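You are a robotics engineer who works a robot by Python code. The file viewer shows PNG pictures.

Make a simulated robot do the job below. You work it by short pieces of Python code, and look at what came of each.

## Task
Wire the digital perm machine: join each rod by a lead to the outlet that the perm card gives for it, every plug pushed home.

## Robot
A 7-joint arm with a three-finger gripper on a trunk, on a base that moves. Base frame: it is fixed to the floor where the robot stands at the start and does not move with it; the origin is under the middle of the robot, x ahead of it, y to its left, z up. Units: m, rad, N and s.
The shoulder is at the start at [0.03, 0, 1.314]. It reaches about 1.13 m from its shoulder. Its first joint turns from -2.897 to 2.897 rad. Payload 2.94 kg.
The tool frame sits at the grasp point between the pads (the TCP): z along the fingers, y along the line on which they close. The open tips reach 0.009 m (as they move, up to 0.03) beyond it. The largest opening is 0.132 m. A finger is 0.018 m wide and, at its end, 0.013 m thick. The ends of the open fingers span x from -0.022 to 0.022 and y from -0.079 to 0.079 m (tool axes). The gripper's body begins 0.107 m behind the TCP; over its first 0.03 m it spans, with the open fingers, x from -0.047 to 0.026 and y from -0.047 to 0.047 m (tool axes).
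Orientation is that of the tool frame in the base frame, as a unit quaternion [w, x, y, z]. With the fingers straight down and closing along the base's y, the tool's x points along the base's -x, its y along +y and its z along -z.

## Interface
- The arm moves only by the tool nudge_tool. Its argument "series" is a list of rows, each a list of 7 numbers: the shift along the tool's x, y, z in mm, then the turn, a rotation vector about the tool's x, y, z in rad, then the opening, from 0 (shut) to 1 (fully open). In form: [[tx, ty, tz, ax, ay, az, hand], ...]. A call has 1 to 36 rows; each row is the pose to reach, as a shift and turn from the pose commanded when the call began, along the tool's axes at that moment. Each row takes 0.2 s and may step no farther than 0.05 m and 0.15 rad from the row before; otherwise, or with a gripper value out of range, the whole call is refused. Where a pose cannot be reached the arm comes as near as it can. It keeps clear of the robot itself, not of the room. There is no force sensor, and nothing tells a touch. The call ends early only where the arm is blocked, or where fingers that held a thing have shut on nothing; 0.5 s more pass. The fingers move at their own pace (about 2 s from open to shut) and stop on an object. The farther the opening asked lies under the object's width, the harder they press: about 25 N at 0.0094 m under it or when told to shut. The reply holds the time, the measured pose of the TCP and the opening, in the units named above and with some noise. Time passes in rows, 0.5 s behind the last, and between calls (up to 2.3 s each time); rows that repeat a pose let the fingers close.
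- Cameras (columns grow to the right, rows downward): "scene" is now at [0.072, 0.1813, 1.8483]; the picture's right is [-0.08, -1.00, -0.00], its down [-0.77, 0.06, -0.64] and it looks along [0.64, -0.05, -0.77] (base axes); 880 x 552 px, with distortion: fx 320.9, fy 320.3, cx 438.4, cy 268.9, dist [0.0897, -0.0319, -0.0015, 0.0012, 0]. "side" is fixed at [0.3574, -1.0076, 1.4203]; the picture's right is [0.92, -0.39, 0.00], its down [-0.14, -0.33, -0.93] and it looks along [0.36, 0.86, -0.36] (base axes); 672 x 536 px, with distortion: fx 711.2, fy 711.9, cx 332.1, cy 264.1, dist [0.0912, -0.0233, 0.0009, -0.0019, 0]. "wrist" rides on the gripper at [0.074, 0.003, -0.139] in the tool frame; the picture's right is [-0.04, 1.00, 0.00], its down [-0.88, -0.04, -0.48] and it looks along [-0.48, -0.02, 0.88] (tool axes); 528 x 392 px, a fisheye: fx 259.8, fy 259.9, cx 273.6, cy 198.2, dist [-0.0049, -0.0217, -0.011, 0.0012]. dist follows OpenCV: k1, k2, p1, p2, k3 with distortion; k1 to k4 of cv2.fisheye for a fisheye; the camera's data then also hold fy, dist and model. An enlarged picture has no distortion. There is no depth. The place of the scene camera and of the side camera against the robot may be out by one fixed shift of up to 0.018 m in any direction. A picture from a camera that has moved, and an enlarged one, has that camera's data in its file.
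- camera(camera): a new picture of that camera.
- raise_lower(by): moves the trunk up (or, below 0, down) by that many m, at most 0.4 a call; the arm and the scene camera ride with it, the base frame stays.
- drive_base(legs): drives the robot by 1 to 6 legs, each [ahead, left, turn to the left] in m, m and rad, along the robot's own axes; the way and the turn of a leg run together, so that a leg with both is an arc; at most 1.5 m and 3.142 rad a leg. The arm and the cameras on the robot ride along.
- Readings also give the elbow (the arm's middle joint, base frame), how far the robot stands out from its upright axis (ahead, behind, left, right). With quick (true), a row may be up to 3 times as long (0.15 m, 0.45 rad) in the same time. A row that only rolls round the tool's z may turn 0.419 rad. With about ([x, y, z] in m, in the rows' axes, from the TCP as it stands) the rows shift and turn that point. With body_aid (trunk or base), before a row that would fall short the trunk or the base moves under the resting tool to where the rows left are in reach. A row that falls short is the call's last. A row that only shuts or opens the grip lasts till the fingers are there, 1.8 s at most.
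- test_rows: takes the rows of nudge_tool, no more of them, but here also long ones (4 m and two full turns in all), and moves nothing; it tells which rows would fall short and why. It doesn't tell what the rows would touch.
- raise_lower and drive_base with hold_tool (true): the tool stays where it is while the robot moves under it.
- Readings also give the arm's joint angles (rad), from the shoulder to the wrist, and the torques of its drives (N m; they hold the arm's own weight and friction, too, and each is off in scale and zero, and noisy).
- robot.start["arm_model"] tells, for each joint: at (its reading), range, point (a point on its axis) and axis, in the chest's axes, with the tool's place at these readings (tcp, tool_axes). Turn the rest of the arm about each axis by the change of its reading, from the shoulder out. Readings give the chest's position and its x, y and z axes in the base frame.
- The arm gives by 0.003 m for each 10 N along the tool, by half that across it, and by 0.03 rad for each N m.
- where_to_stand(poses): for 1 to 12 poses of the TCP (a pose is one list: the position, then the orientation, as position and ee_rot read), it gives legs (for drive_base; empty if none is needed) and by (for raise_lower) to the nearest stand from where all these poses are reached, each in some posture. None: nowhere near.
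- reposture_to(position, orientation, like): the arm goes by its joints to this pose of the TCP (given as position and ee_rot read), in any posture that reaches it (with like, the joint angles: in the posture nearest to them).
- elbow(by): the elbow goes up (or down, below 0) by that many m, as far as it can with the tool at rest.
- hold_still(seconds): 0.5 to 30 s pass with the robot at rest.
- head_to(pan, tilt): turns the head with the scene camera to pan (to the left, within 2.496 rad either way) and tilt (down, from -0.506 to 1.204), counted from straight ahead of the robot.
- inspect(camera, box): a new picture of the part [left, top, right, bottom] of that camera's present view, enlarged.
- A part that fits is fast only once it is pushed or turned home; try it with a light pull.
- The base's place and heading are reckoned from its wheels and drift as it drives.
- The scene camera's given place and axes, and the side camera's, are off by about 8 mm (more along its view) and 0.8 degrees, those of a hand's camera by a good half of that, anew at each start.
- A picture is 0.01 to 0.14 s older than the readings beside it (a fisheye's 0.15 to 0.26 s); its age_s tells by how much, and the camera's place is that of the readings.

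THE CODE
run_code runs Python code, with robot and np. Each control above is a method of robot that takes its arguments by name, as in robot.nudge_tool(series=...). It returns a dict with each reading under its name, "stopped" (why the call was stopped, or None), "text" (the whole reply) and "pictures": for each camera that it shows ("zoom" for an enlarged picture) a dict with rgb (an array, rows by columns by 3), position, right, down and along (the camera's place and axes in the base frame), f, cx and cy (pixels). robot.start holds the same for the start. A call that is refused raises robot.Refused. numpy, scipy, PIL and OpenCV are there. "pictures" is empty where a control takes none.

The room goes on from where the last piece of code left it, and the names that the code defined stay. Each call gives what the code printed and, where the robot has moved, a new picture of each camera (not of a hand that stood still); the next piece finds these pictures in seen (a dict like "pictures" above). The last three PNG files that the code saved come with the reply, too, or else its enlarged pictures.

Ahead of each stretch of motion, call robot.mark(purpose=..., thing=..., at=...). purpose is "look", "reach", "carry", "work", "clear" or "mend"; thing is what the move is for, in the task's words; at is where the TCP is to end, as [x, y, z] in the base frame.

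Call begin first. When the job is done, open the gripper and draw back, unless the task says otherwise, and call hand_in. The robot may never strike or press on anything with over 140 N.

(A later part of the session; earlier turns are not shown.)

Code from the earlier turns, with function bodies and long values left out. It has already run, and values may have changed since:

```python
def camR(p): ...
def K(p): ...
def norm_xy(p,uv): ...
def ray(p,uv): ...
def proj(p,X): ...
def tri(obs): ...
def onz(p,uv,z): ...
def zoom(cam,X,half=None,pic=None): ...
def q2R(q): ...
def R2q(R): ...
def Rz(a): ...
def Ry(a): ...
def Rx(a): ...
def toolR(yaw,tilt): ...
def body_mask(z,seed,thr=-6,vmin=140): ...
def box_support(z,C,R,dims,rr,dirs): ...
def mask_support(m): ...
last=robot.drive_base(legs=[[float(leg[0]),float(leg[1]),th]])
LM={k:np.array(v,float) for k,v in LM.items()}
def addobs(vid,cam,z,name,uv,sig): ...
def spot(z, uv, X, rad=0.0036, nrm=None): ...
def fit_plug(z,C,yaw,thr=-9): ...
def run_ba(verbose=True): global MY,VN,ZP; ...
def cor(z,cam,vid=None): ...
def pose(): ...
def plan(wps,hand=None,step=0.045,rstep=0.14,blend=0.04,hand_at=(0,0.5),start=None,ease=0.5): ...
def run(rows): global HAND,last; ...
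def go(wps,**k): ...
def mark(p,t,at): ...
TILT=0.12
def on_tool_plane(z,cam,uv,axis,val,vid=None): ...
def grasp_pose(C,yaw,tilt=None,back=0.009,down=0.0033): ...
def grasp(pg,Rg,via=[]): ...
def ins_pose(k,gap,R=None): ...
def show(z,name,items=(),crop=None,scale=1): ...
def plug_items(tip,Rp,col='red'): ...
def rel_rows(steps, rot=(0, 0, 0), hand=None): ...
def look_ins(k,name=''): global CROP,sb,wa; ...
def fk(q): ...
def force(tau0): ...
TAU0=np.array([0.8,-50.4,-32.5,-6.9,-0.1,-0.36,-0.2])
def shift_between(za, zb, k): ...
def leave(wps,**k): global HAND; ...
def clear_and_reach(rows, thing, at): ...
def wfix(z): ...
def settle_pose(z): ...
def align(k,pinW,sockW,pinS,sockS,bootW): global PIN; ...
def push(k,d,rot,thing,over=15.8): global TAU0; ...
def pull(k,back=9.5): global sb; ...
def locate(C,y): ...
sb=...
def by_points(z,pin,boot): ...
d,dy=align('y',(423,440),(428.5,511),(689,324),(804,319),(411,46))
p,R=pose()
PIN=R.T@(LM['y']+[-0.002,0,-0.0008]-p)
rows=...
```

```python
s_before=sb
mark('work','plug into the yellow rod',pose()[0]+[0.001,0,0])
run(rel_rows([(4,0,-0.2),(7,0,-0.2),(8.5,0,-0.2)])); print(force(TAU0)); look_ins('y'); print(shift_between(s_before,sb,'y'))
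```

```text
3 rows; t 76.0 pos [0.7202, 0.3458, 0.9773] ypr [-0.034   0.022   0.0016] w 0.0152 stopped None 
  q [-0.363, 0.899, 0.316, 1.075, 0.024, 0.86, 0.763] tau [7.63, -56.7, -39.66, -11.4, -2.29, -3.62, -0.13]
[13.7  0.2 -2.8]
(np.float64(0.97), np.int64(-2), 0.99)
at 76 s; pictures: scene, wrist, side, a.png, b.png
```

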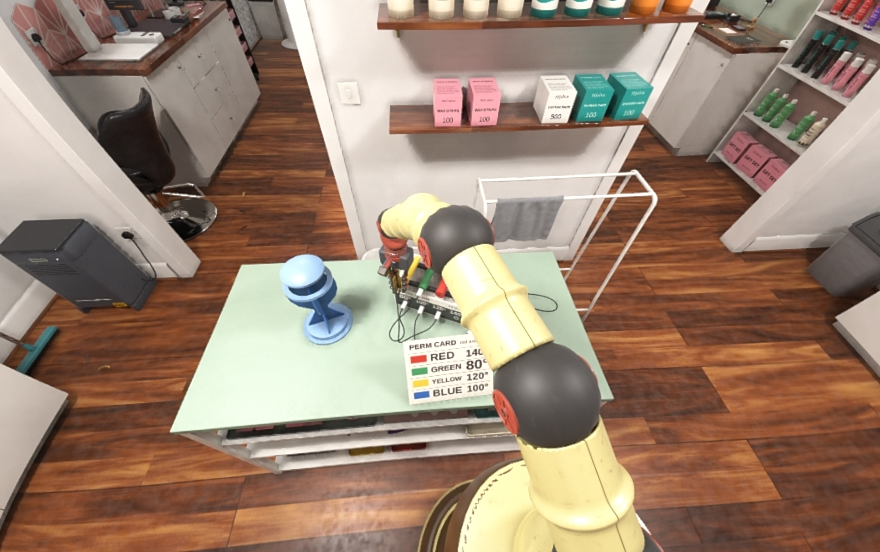

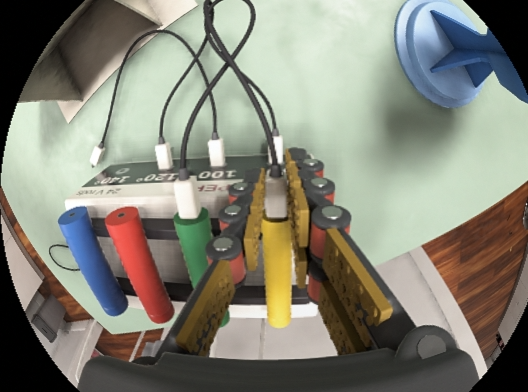

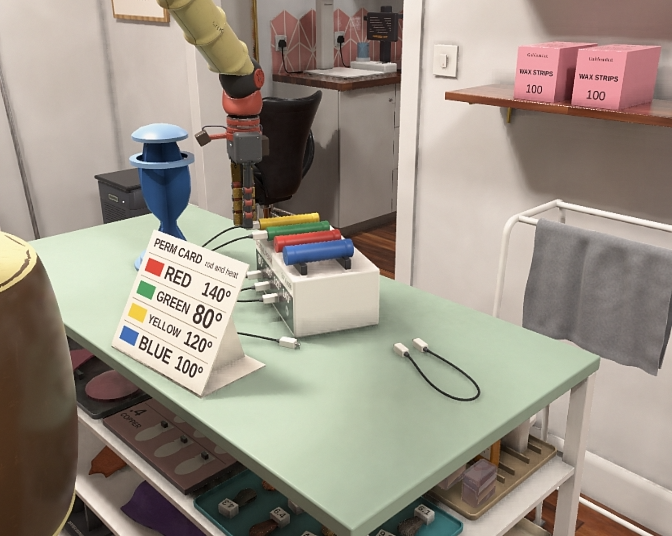

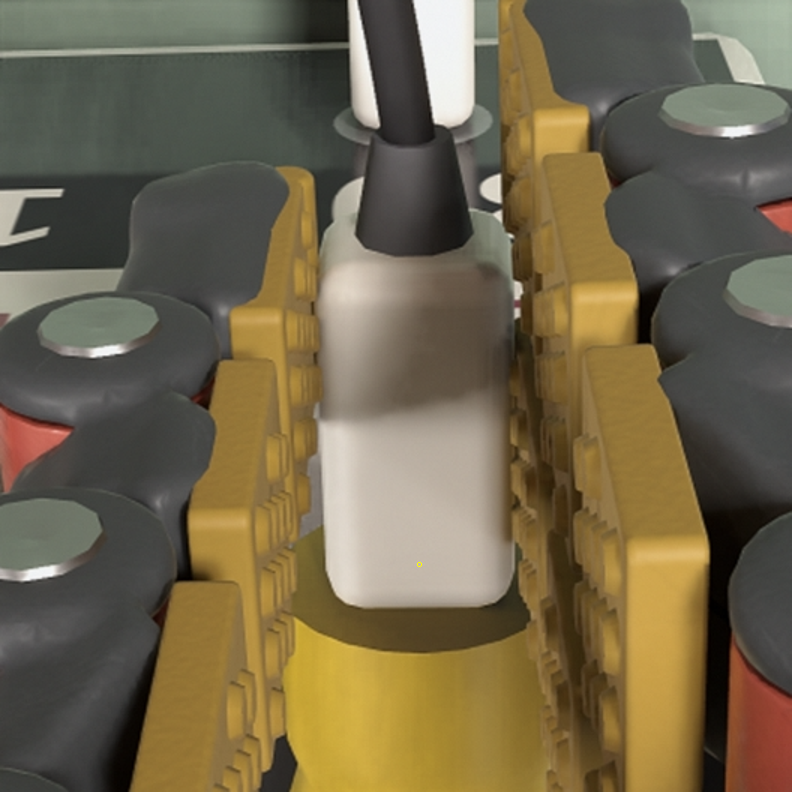

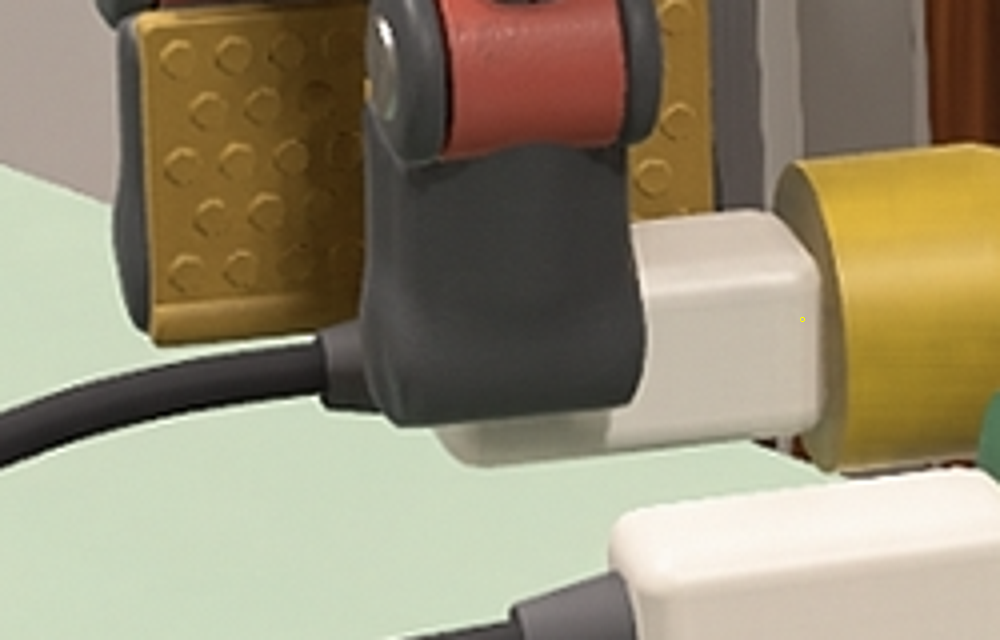

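```python
if pull('y',9.3):
    C,y=LM['B1'],1.655
    pg,Rg=grasp_pose(C,y,tilt=0.05,back=0.011)
    rows=leave([((0.74,0.28,1.06),toolR(0.1,0.03)),((0.85,0.06,1.04),toolR(1.2,0.05)),(pg+[-0.005,0.01,0.08],Rg),(pg+[0,0,0.035],Rg)])
    clear_and_reach(rows,'plug of the lead for the red rod',pg)
```

```text
2 rows; t 76.7 pos [0.7199, 0.3458, 0.9769] ypr [-0.036   0.0101  0.0058] w 0.0152 stopped None 
  q [-0.37, 0.881, 0.325, 1.093, 0.016, 0.838, 0.777] tau [0.56, -52.64, -33.2, -7.39, 0.07, 1.57, -0.06]
pull [-5.7 -4.5  6.1] (np.float64(0.0), np.int64(1), 0.99)
1 rows; t 77.8 pos [0.7186, 0.3454, 0.9777] ypr [-0.036   0.008   0.0019] w 0.0281 stopped None 
  q [-0.37, 0.88, 0.326, 1.098, 0.014, 0.834, 0.778] tau [0.84, -55.24, -35.35, -8.55, 0.04, -0.17, -0.15]
17 rows; t 82.1 pos [0.8972, -0.0307, 0.8717] ypr [ 1.6529 -0.0482  0.0009] w 0.0281 stopped None 
  q [0.222, 1.011, 0.389, 1.023, 0.075, 0.709, -1.55] tau [0.8, -55.56, -33.69, -7.73, -0.01, -0.23, -0.22]
at 82 s; pictures: scene, wrist, side, 260_zoom.png, 263_zoom.png
```

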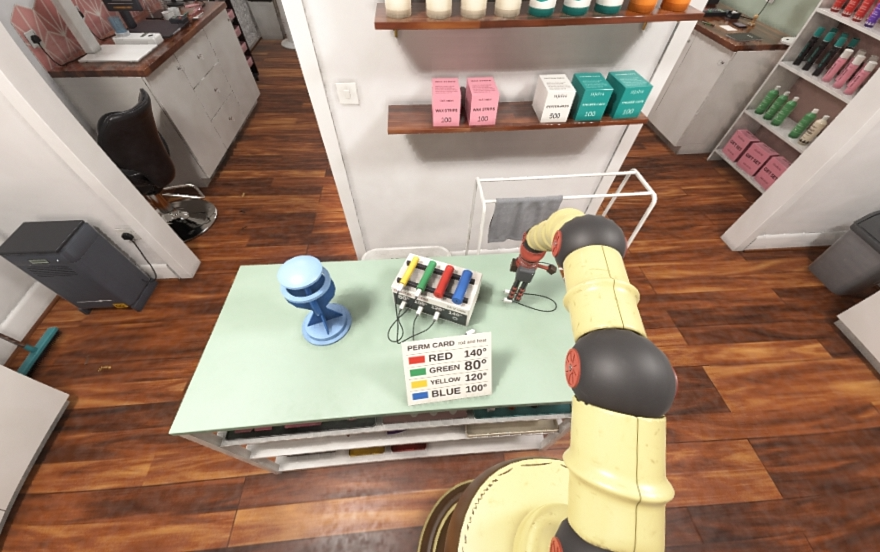

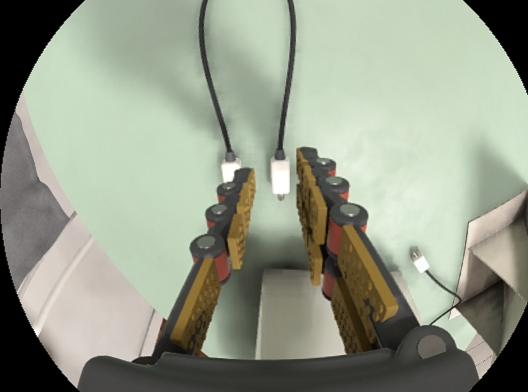

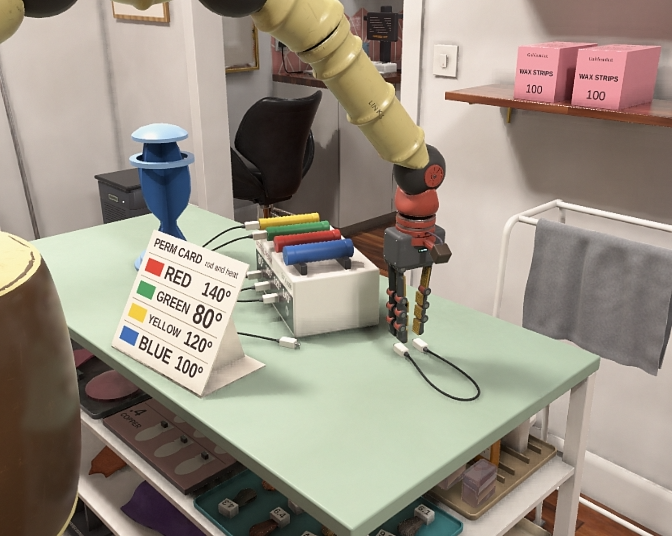

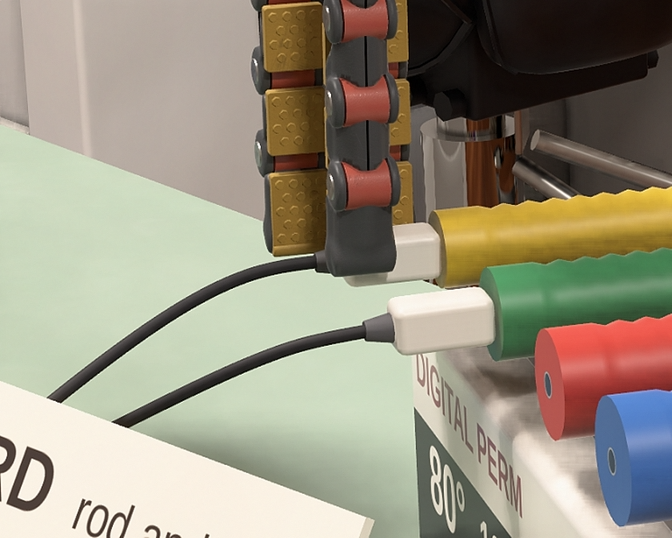

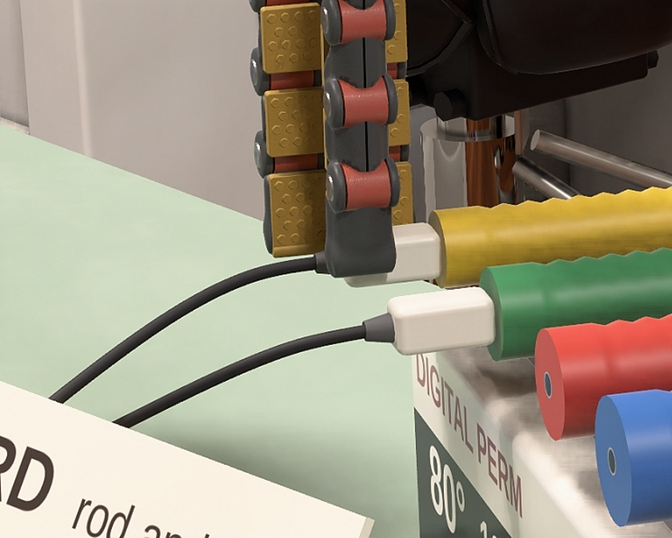

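```python
settle_pose(seen['wrist'])
z=zoom('wrist',C,pic=seen['wrist']); s2=zoom('side',[0.72,0.26,0.905],65,pic=seen['side']); s3=zoom('scene',[0.68,0.22,0.89],62,pic=seen['scene'])
c,y2,u,e=fit_plug(wfix(z),C,y,-6); print(onz(wfix(z),u,ZP),y2,e,C,y)
```

```text
[ 0.891  -0.0147  0.8158] 1.643870585250662 1.0329565890729004 [ 0.8925 -0.0174  0.8158] 1.655
at 82 s; pictures: 268_zoom.png, 269_zoom.png, 270_zoom.png
```

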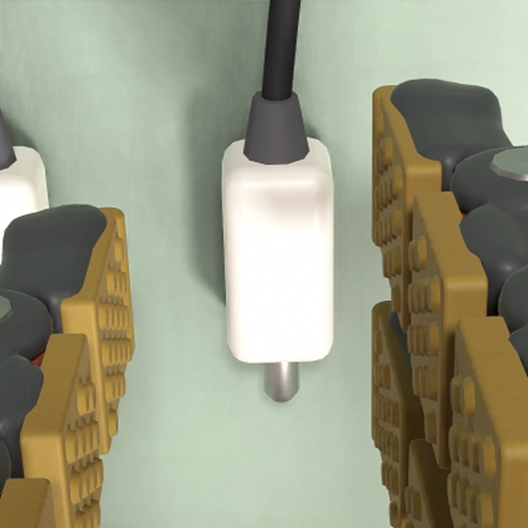

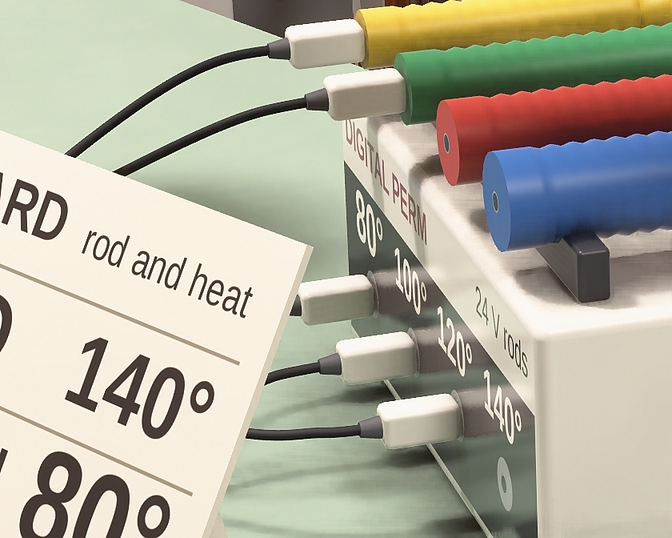

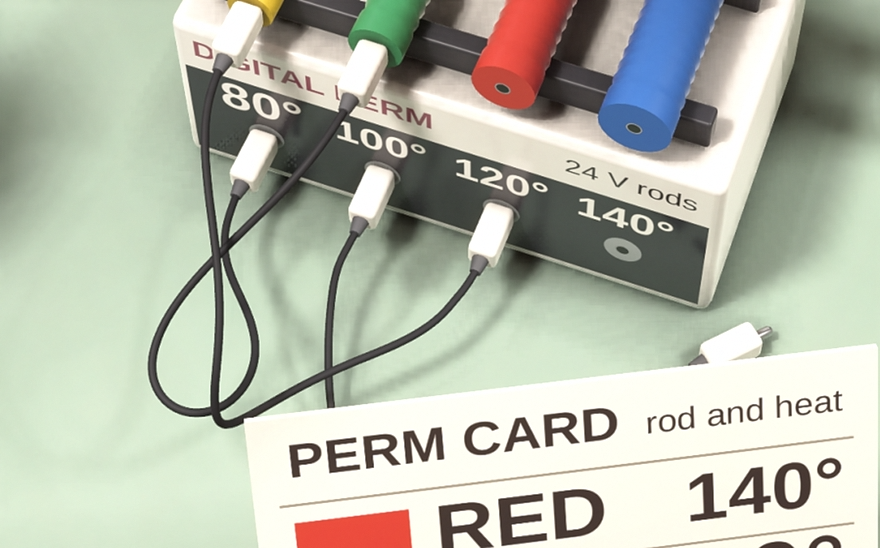

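```python
C=onz(wfix(z),u,ZP); y=1.65
pg,Rg=grasp_pose(C,y,tilt=0.05,back=0.011,down=0.0042)
mark('reach','plug of the lead for the red rod',pg); grasp(pg,Rg,via=[(pg+[0,0,0.016],Rg)])
if 0.014<last['gripper_width']<0.0165:
    p,R=pose(); PIN=np.array([-0.0375,0.001,0.021])
    pi,Ri=ins_pose('140',0.009,toolR(MY,0.06))
    rows=plan([(p+[-0.015,-0.008,0.045],toolR(y-0.15,0.05)),((0.78,-0.05,0.90),toolR(0.65,0.05)),((0.705,0.02,0.925),toolR(0.1,0.05)),((0.683,0.09,0.925),Ri),((0.685,0.148,0.905),Ri),(pi,Ri)],step=0.03,blend=0.025)
    t=robot.test_rows(series=rows)['text']; print(t)
    if 'every row' in t:
        mark('carry','lead to the 140° outlet',pi); run(rows); print(pi)
```

```text
4 rows; t 84.0 pos [0.8936, -0.0288, 0.835] ypr [ 1.6528 -0.0483  0.0037] w 0.0152 stopped None 
  q [0.215, 1.075, 0.394, 0.986, 0.077, 0.677, -1.546] tau [1.0, -54.89, -33.82, -7.79, 0.07, -0.08, -0.21]
every row is in reach
19 rows; t 88.4 pos [0.6897, 0.1545, 0.8655] ypr [-0.0501 -0.062   0.0016] w 0.0152 stopped None 
  q [-0.187, 0.71, 0.611, 1.403, -0.091, 0.36, 0.702] tau [0.99, -45.16, -30.12, -5.62, 0.06, -0.21, -0.26]
[0.6896 0.1514 0.8661]
at 88 s; pictures: scene, wrist, side
```

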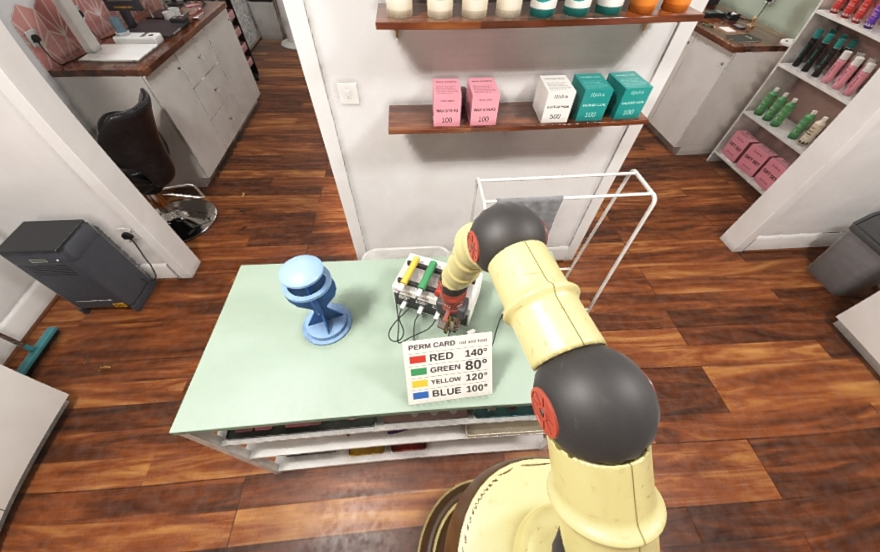

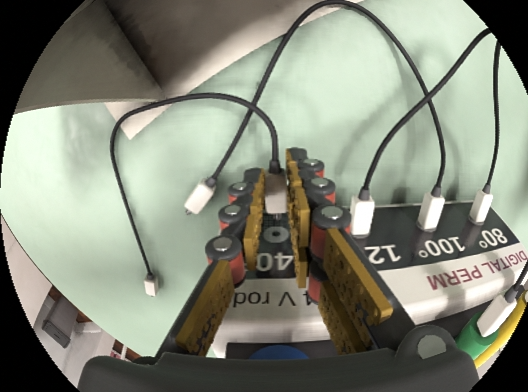

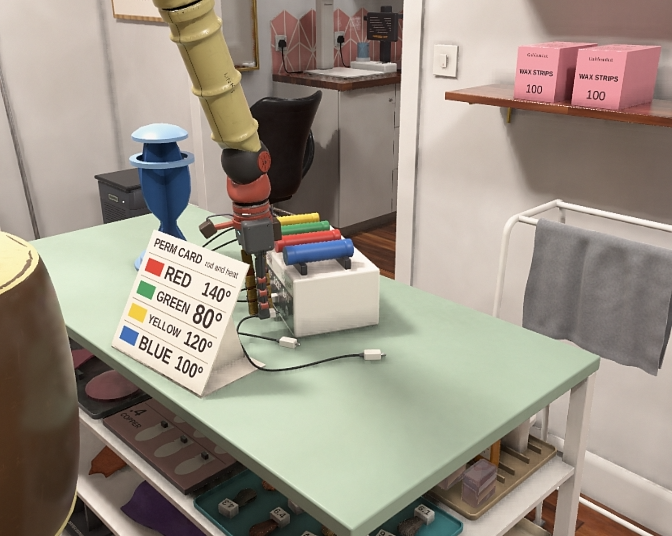

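```python
look_ins('140')
```

```text
at 88 s; pictures: a.png, b.png
```

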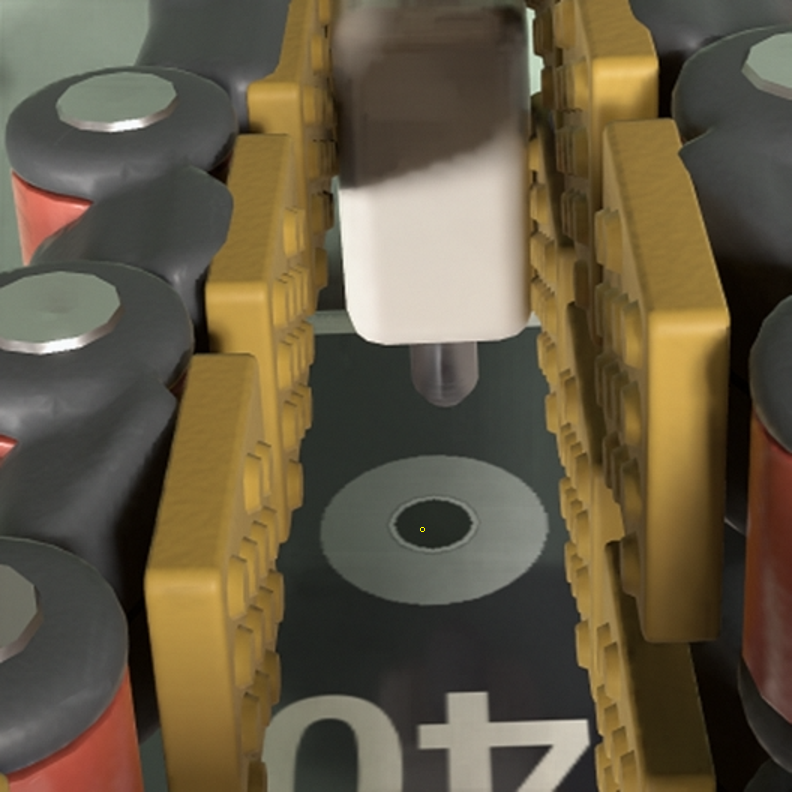

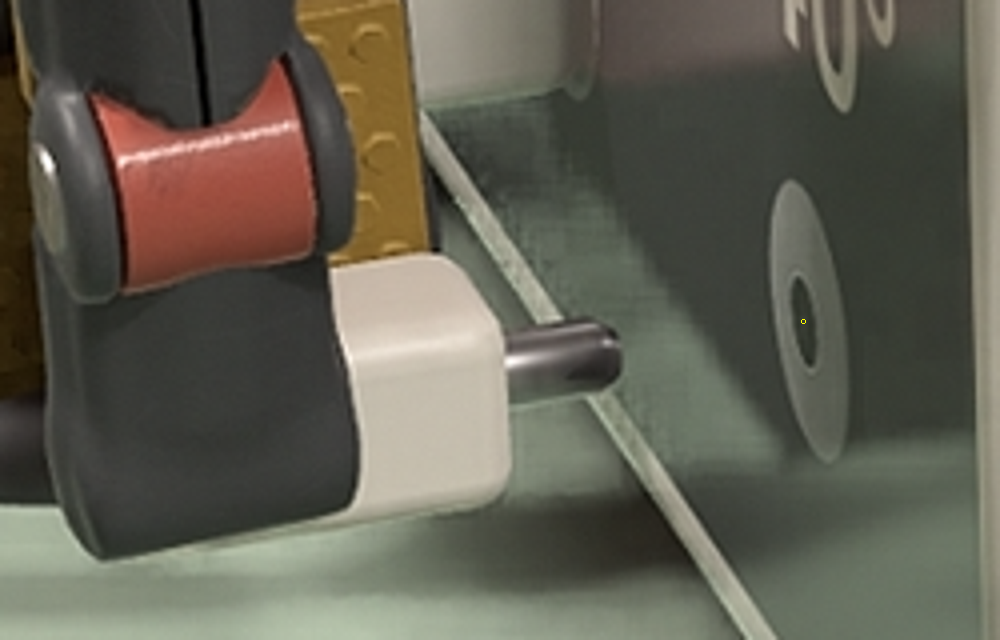

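```python
settle_pose(seen['wrist'])
d,dy=align('140',(445,398),(433.5,523),(619,351),(805,321),(428,-25))
assert abs(d[1])<3 and abs(d[2])<3
push('140',d,(0,-0.005,dy),'plug into the 140° outlet')
C=onz(cor(seen['side'],'side'),(374,354),ZP); s2=zoom('side',C+[0,0,.015],50); show(s2,'c.png')
```

```text
delta [13.0625 -1.4441  0.7789] miss [0.14 0.25] yaw err 0.002 len 0.0396 pin in tool [-0.0337  0.0011  0.0218]
7 rows; t 90.2 pos [0.7126, 0.1509, 0.8664] ypr [-0.046  -0.0601 -0.0026] w 0.0152 stopped None 
  q [-0.162, 0.77, 0.545, 1.377, -0.089, 0.4, 0.672] tau [4.99, -48.76, -36.17, -10.45, -0.96, -4.15, -0.23]
force [15.5  1.8 -9.4]
at 90 s; pictures: scene, wrist, side, a.png, b.png, c.png
```

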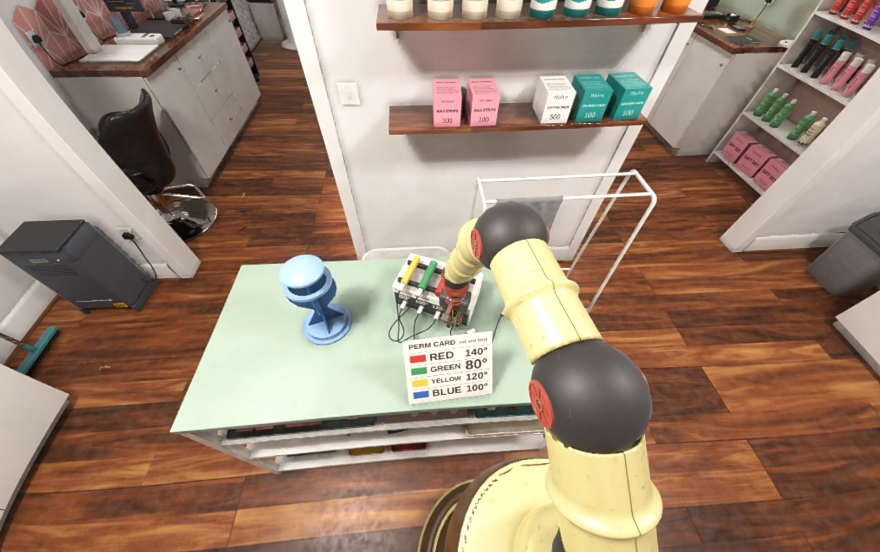

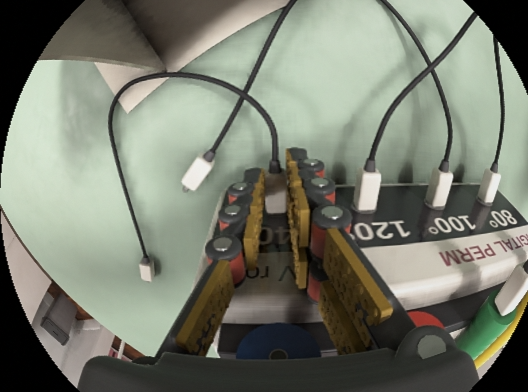

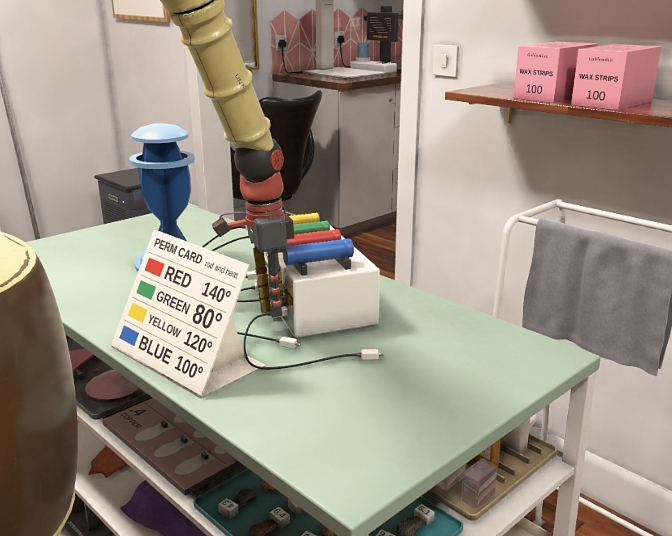

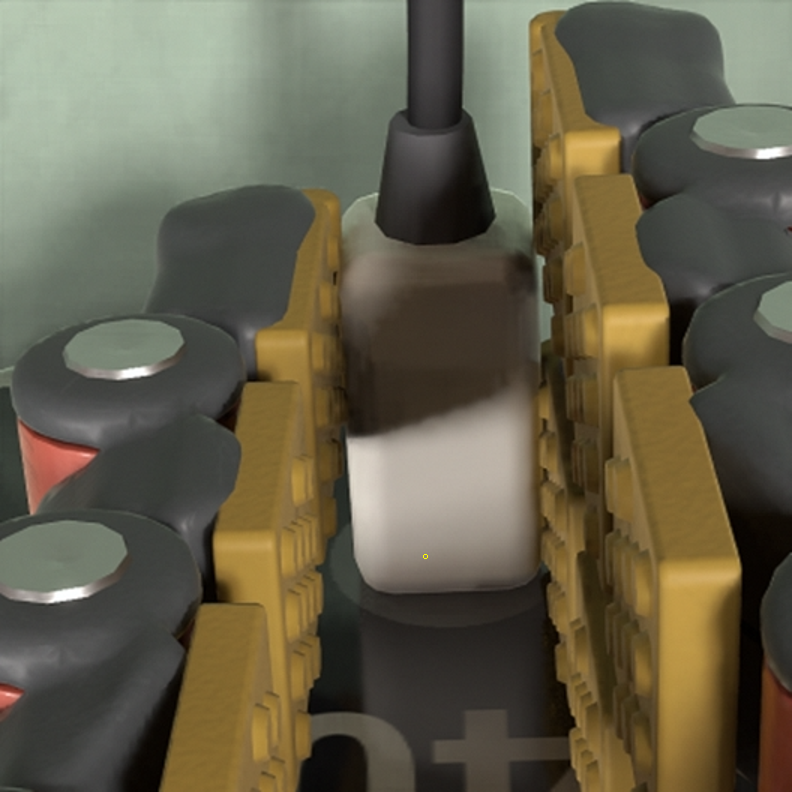

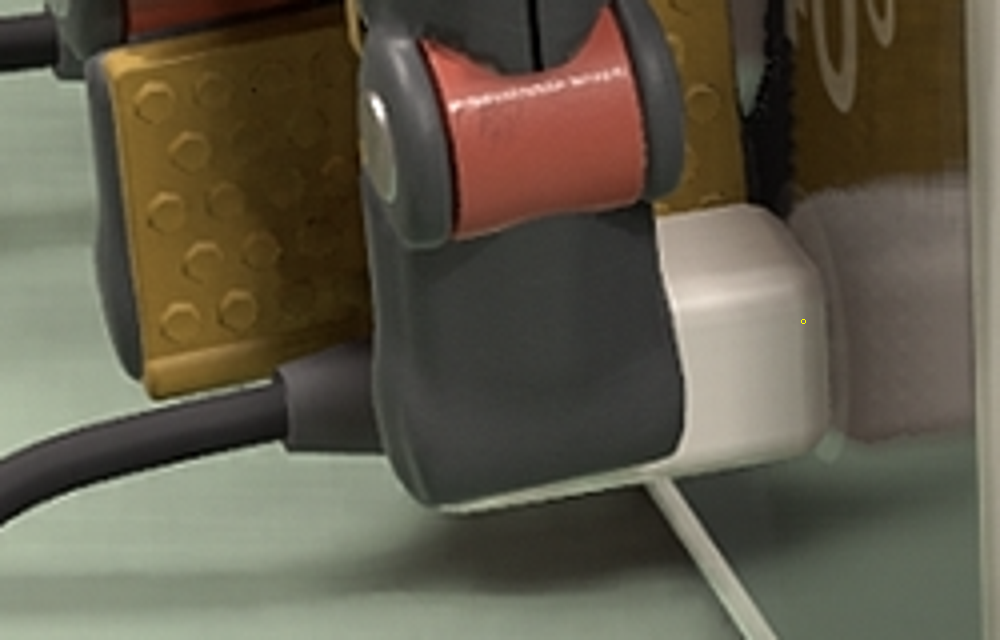

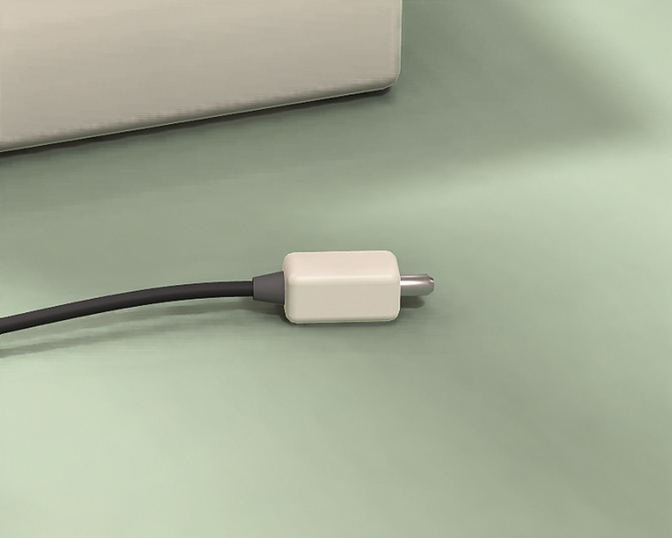

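```python
Pp=onz(cor(s2,'side'),(434,284),ZP); Bb=onz(cor(s2,'side'),(253,289),ZP); C=(Pp+Bb)/2; y=np.arctan2(*(Pp-Bb)[[1,0]]); print(C,y,np.linalg.norm(Pp-Bb))
if pull('140'):
    pg,Rg=grasp_pose(C,y,back=0.0105)
    rows=leave([((0.697,0.125,0.95),toolR(-0.08,0.07)),((0.71,0.04,0.96),toolR(-0.2,0.1)),(pg+[-0.025,0.005,0.085],Rg),(pg+[0,0,0.035],Rg)])
    clear_and_reach(rows,'free plug of the lead for the red rod',pg)
```

```text
[ 0.835  -0.0129  0.8158] -0.33562695759074573 0.047354531415924446
2 rows; t 90.9 pos [0.7121, 0.1509, 0.866] ypr [-0.05   -0.074  -0.0001] w 0.0152 stopped None 
  q [-0.171, 0.756, 0.557, 1.391, -0.119, 0.375, 0.709] tau [-0.18, -42.67, -26.3, -4.28, 0.38, 0.54, -0.37]
pull [-2.9  0.6 -2.4] (np.float64(-0.32), np.int64(0), 0.99)
1 rows; t 92.7 pos [0.7096, 0.1515, 0.8645] ypr [-0.046  -0.0661 -0.0005] w 0.0284 stopped None 
  q [-0.166, 0.756, 0.557, 1.395, -0.098, 0.375, 0.684] tau [0.91, -47.39, -29.65, -5.55, -0.01, -0.48, -0.27]
9 rows; t 94.9 pos [0.8204, -0.0126, 0.8683] ypr [-0.3299 -0.1099 -0.002 ] w 0.0281 stopped None 
  q [0.129, 0.805, 0.531, 1.297, -0.154, 0.414, 0.721] tau [1.1, -49.37, -31.06, -6.3, -0.1, -0.53, -0.19]
at 95 s; pictures: scene, wrist, side, 288_zoom.png, 291_zoom.png
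```

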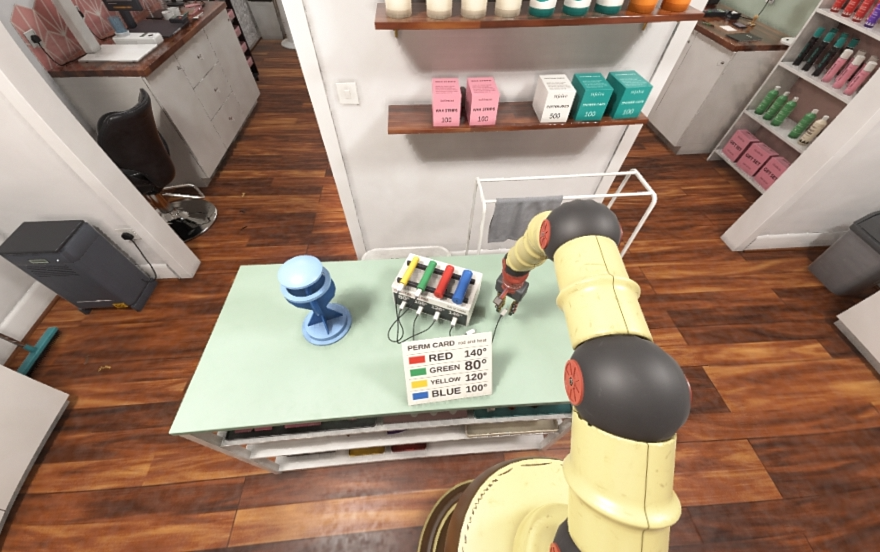

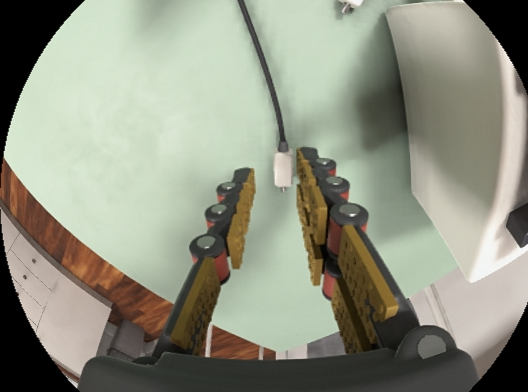

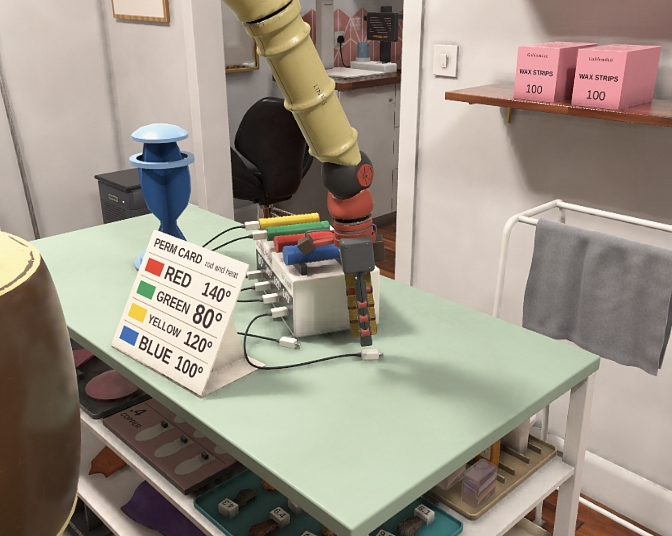

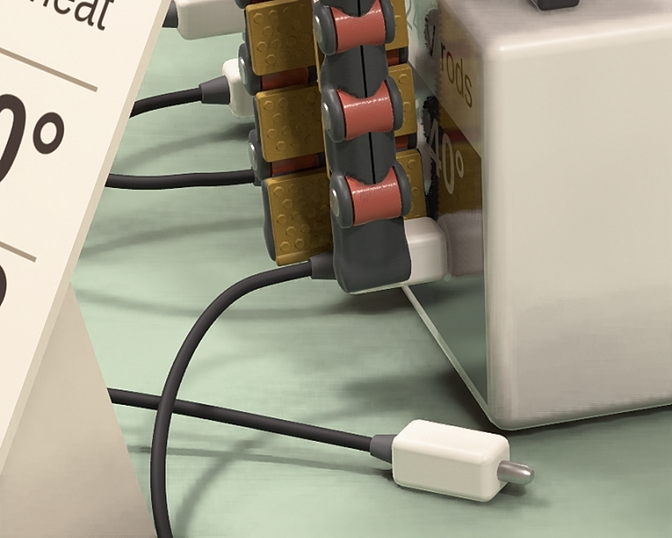

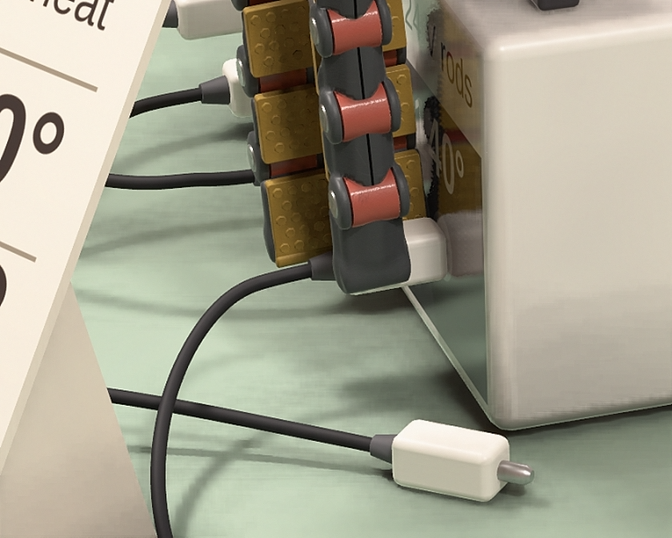

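```python
settle_pose(seen['wrist'])
z=zoom('wrist',C,pic=seen['wrist']); s2=zoom('side',[0.72,0.14,0.85],60,pic=seen['side']); s3=zoom('scene',[0.72,0.06,0.84],45,pic=seen['scene'])
c,y2,u,e=fit_plug(wfix(z),C,y,-6); print(onz(wfix(z),u,ZP),y2,e,C,y)
```

```text
[ 0.8354 -0.0108  0.8158] -0.31704601610241323 4.325860278139966 [ 0.835  -0.0129  0.8158] -0.33562695759074573
at 95 s; pictures: 296_zoom.png, 297_zoom.png, 298_zoom.png
```

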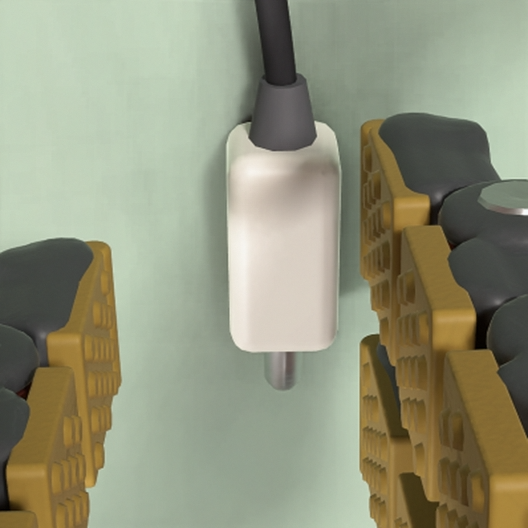

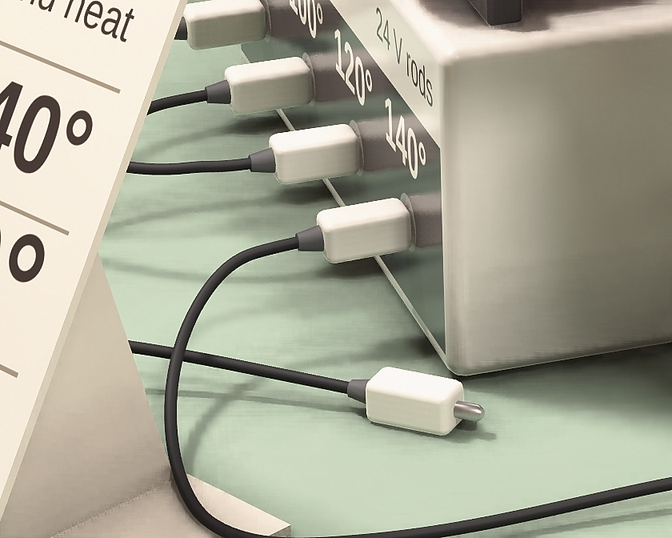

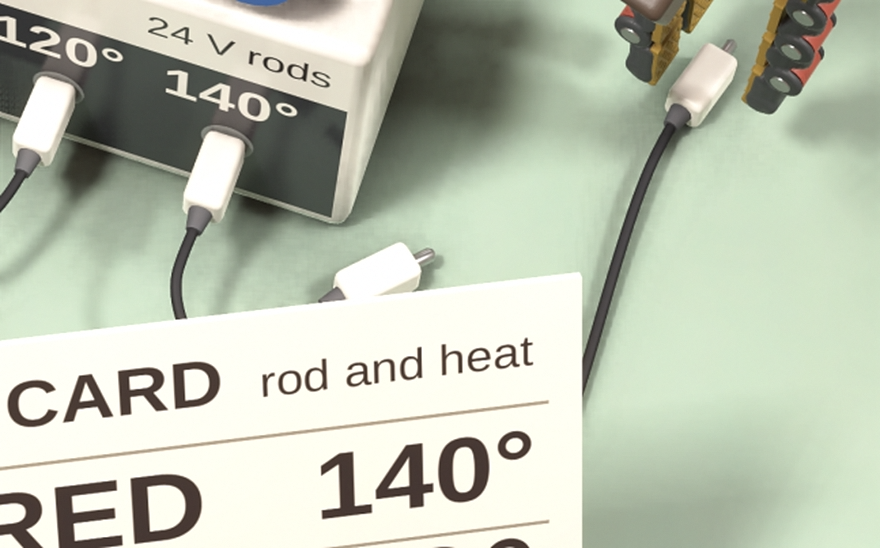

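```python
Pa,e1=tri([(cor(s2,'side'),(481,412)),(cor(s3,'scene'),(433,254))]); Ba=onz(cor(s2,'side'),(349,388),Pa[2]); print('blue lead free plug',Pa,Ba,e1,np.linalg.norm(Pa-Ba),np.arctan2(*(Pa-Ba)[[1,0]]))
print('machine corner',tri([(cor(s2,'side'),(452,375)),(cor(s3,'scene'),(342,223))]), onz(cor(s2,'side'),(442,62),0.918))
C,y=by_points(z,(281,384),(283,134))
pg,Rg=grasp_pose(C,y,back=0.0105,down=0.004)
mark('reach','free plug of the lead for the red rod',pg); grasp(pg,Rg,via=[(pg+[0,0,0.017],Rg)])
if 0.014<last['gripper_width']<0.0165:
    p,R=pose(); PIN=np.array([-0.0362,0.001,0.0235])
    pi,Ri=ins_pose('r',0.010,toolR(MY,TILT+0.008))
    rows=plan([(p+[-0.02,0.0,0.06],toolR(y,TILT)),((0.73,0.06,0.985),toolR(-0.15,TILT)),((0.68,0.14,1.0),Ri),(pi+[-0.012,-0.008,0.004],Ri),(pi,Ri)],step=0.033,blend=0.025)
    t=robot.test_rows(series=rows)['text']; print(t)
    if 'every row' in t:
        mark('carry','lead to the red rod',pi); run(rows); print(pi)
```

```text
blue lead free plug [0.7336 0.0698 0.815 ] [0.7005 0.1026 0.815 ] [0.0008369277941946994, 0.0008369277941943925] 0.04658995196665128 -0.7818867637256415
machine corner (array([0.7368, 0.1047, 0.8116]), [8.134628418015359e-05, 8.134628418027136e-05]) [0.7401 0.1172 0.918 ]
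plug [ 0.8328 -0.0095  0.8158] -0.355 len 0.0393
4 rows; t 96.8 pos [0.8196, -0.0062, 0.8325] ypr [-0.3588 -0.1237  0.0021] w 0.0149 stopped None 
  q [0.113, 0.871, 0.546, 1.25, -0.192, 0.375, 0.799] tau [1.03, -48.88, -31.21, -6.16, -0.05, -0.4, -0.2]
every row is in reach
13 rows; t 99.9 pos [0.6895, 0.2186, 0.9772] ypr [-0.0479 -0.1262 -0.003 ] w 0.0149 stopped None 
  q [-0.295, 0.564, 0.541, 1.443, -0.175, 0.503, 0.876] tau [1.23, -45.38, -31.7, -6.99, -0.06, -0.62, -0.22]
[0.6912 0.2163 0.976 ]
at 100 s; pictures: scene, wrist, side
```

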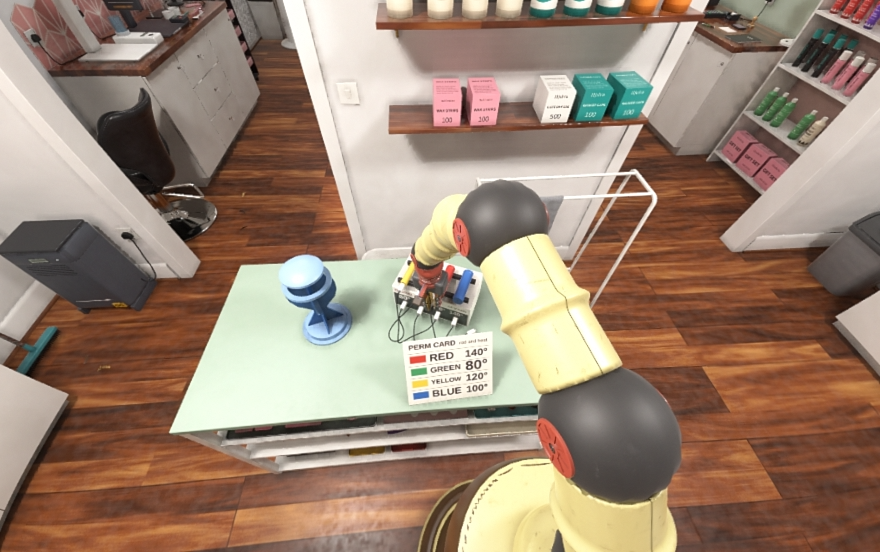

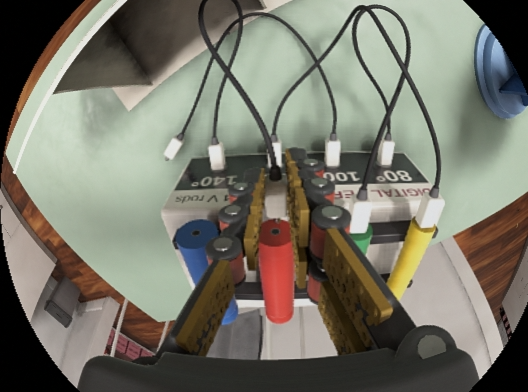

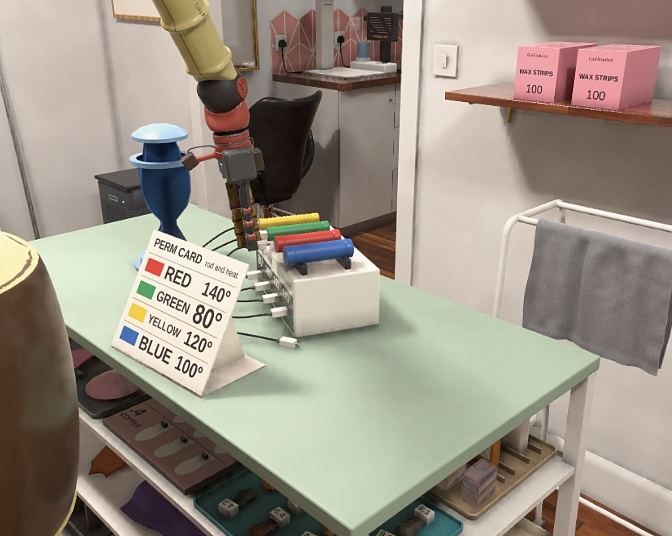

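```python
look_ins('r')
```

```text
at 100 s; pictures: a.png, b.png
```

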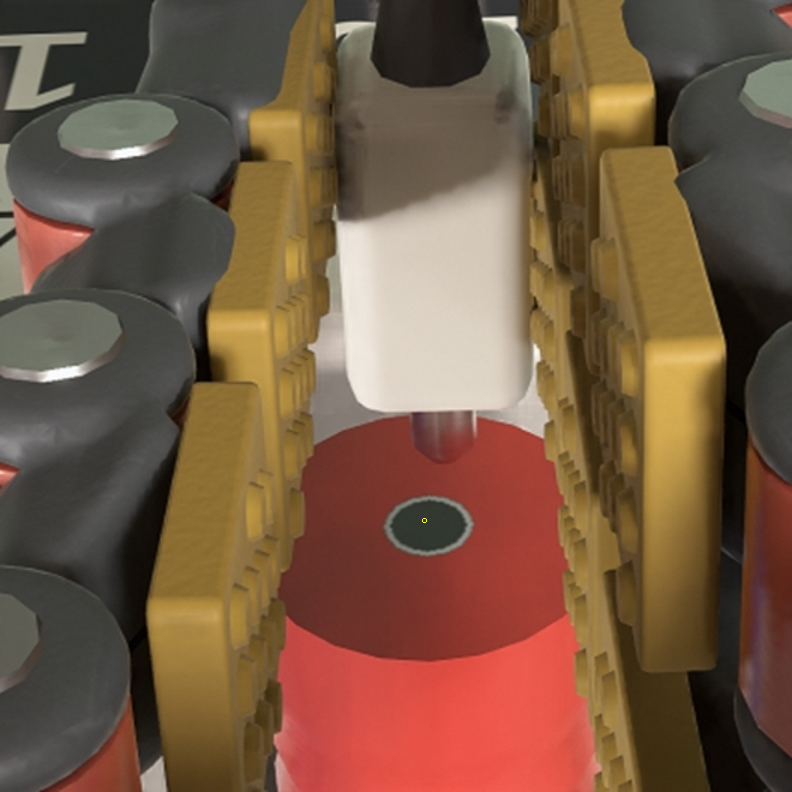

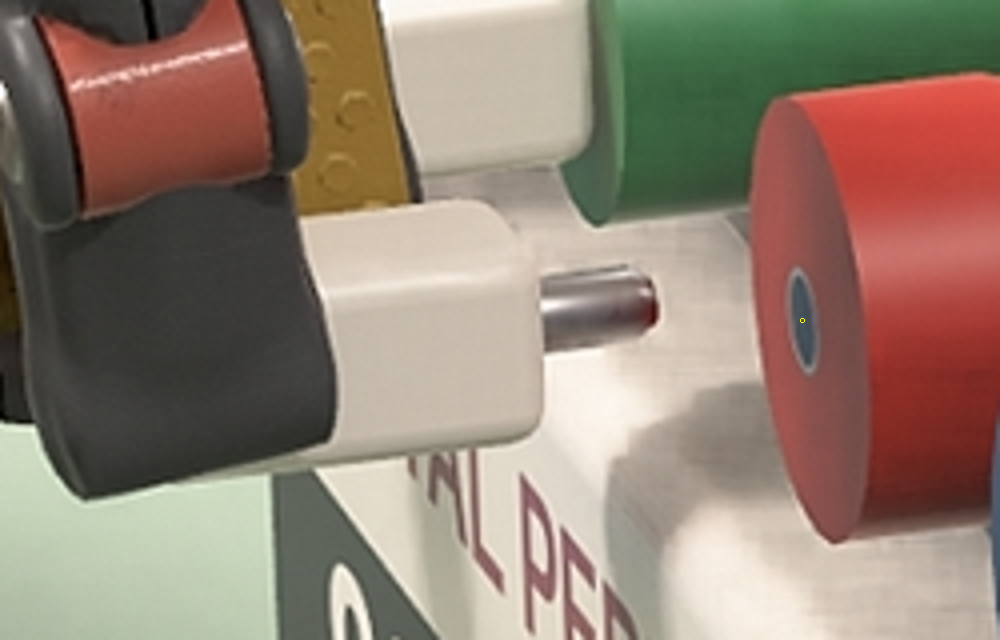

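```python
settle_pose(seen['wrist'])
d,dy=align('r',(445,454),(429,525),(655,300),(803,320),(431,61))
assert abs(d[1])<3 and abs(d[2])<3.5
push('r',d,(0,0,dy),'plug into the red rod')
zz=zoom('wrist',[0.68,0.13,0.84],85); show(zz,'c.png',scale=1.6)
```

```text
delta [10.2486 -1.7307 -2.199 ] miss [0.07 0.1 ] yaw err 0.006 len 0.0393 pin in tool [-0.0374  0.0011  0.0231]
7 rows; t 101.9 pos [0.71, 0.2174, 0.9749] ypr [-0.0337 -0.1182 -0.006 ] w 0.0151 stopped None 
  q [-0.265, 0.607, 0.518, 1.393, -0.152, 0.532, 0.812] tau [6.27, -47.59, -38.24, -11.77, -1.65, -4.69, -0.22]
force [17.6  3.1 -8.5]
at 102 s; pictures: scene, wrist, side, a.png, b.png, c.png
```

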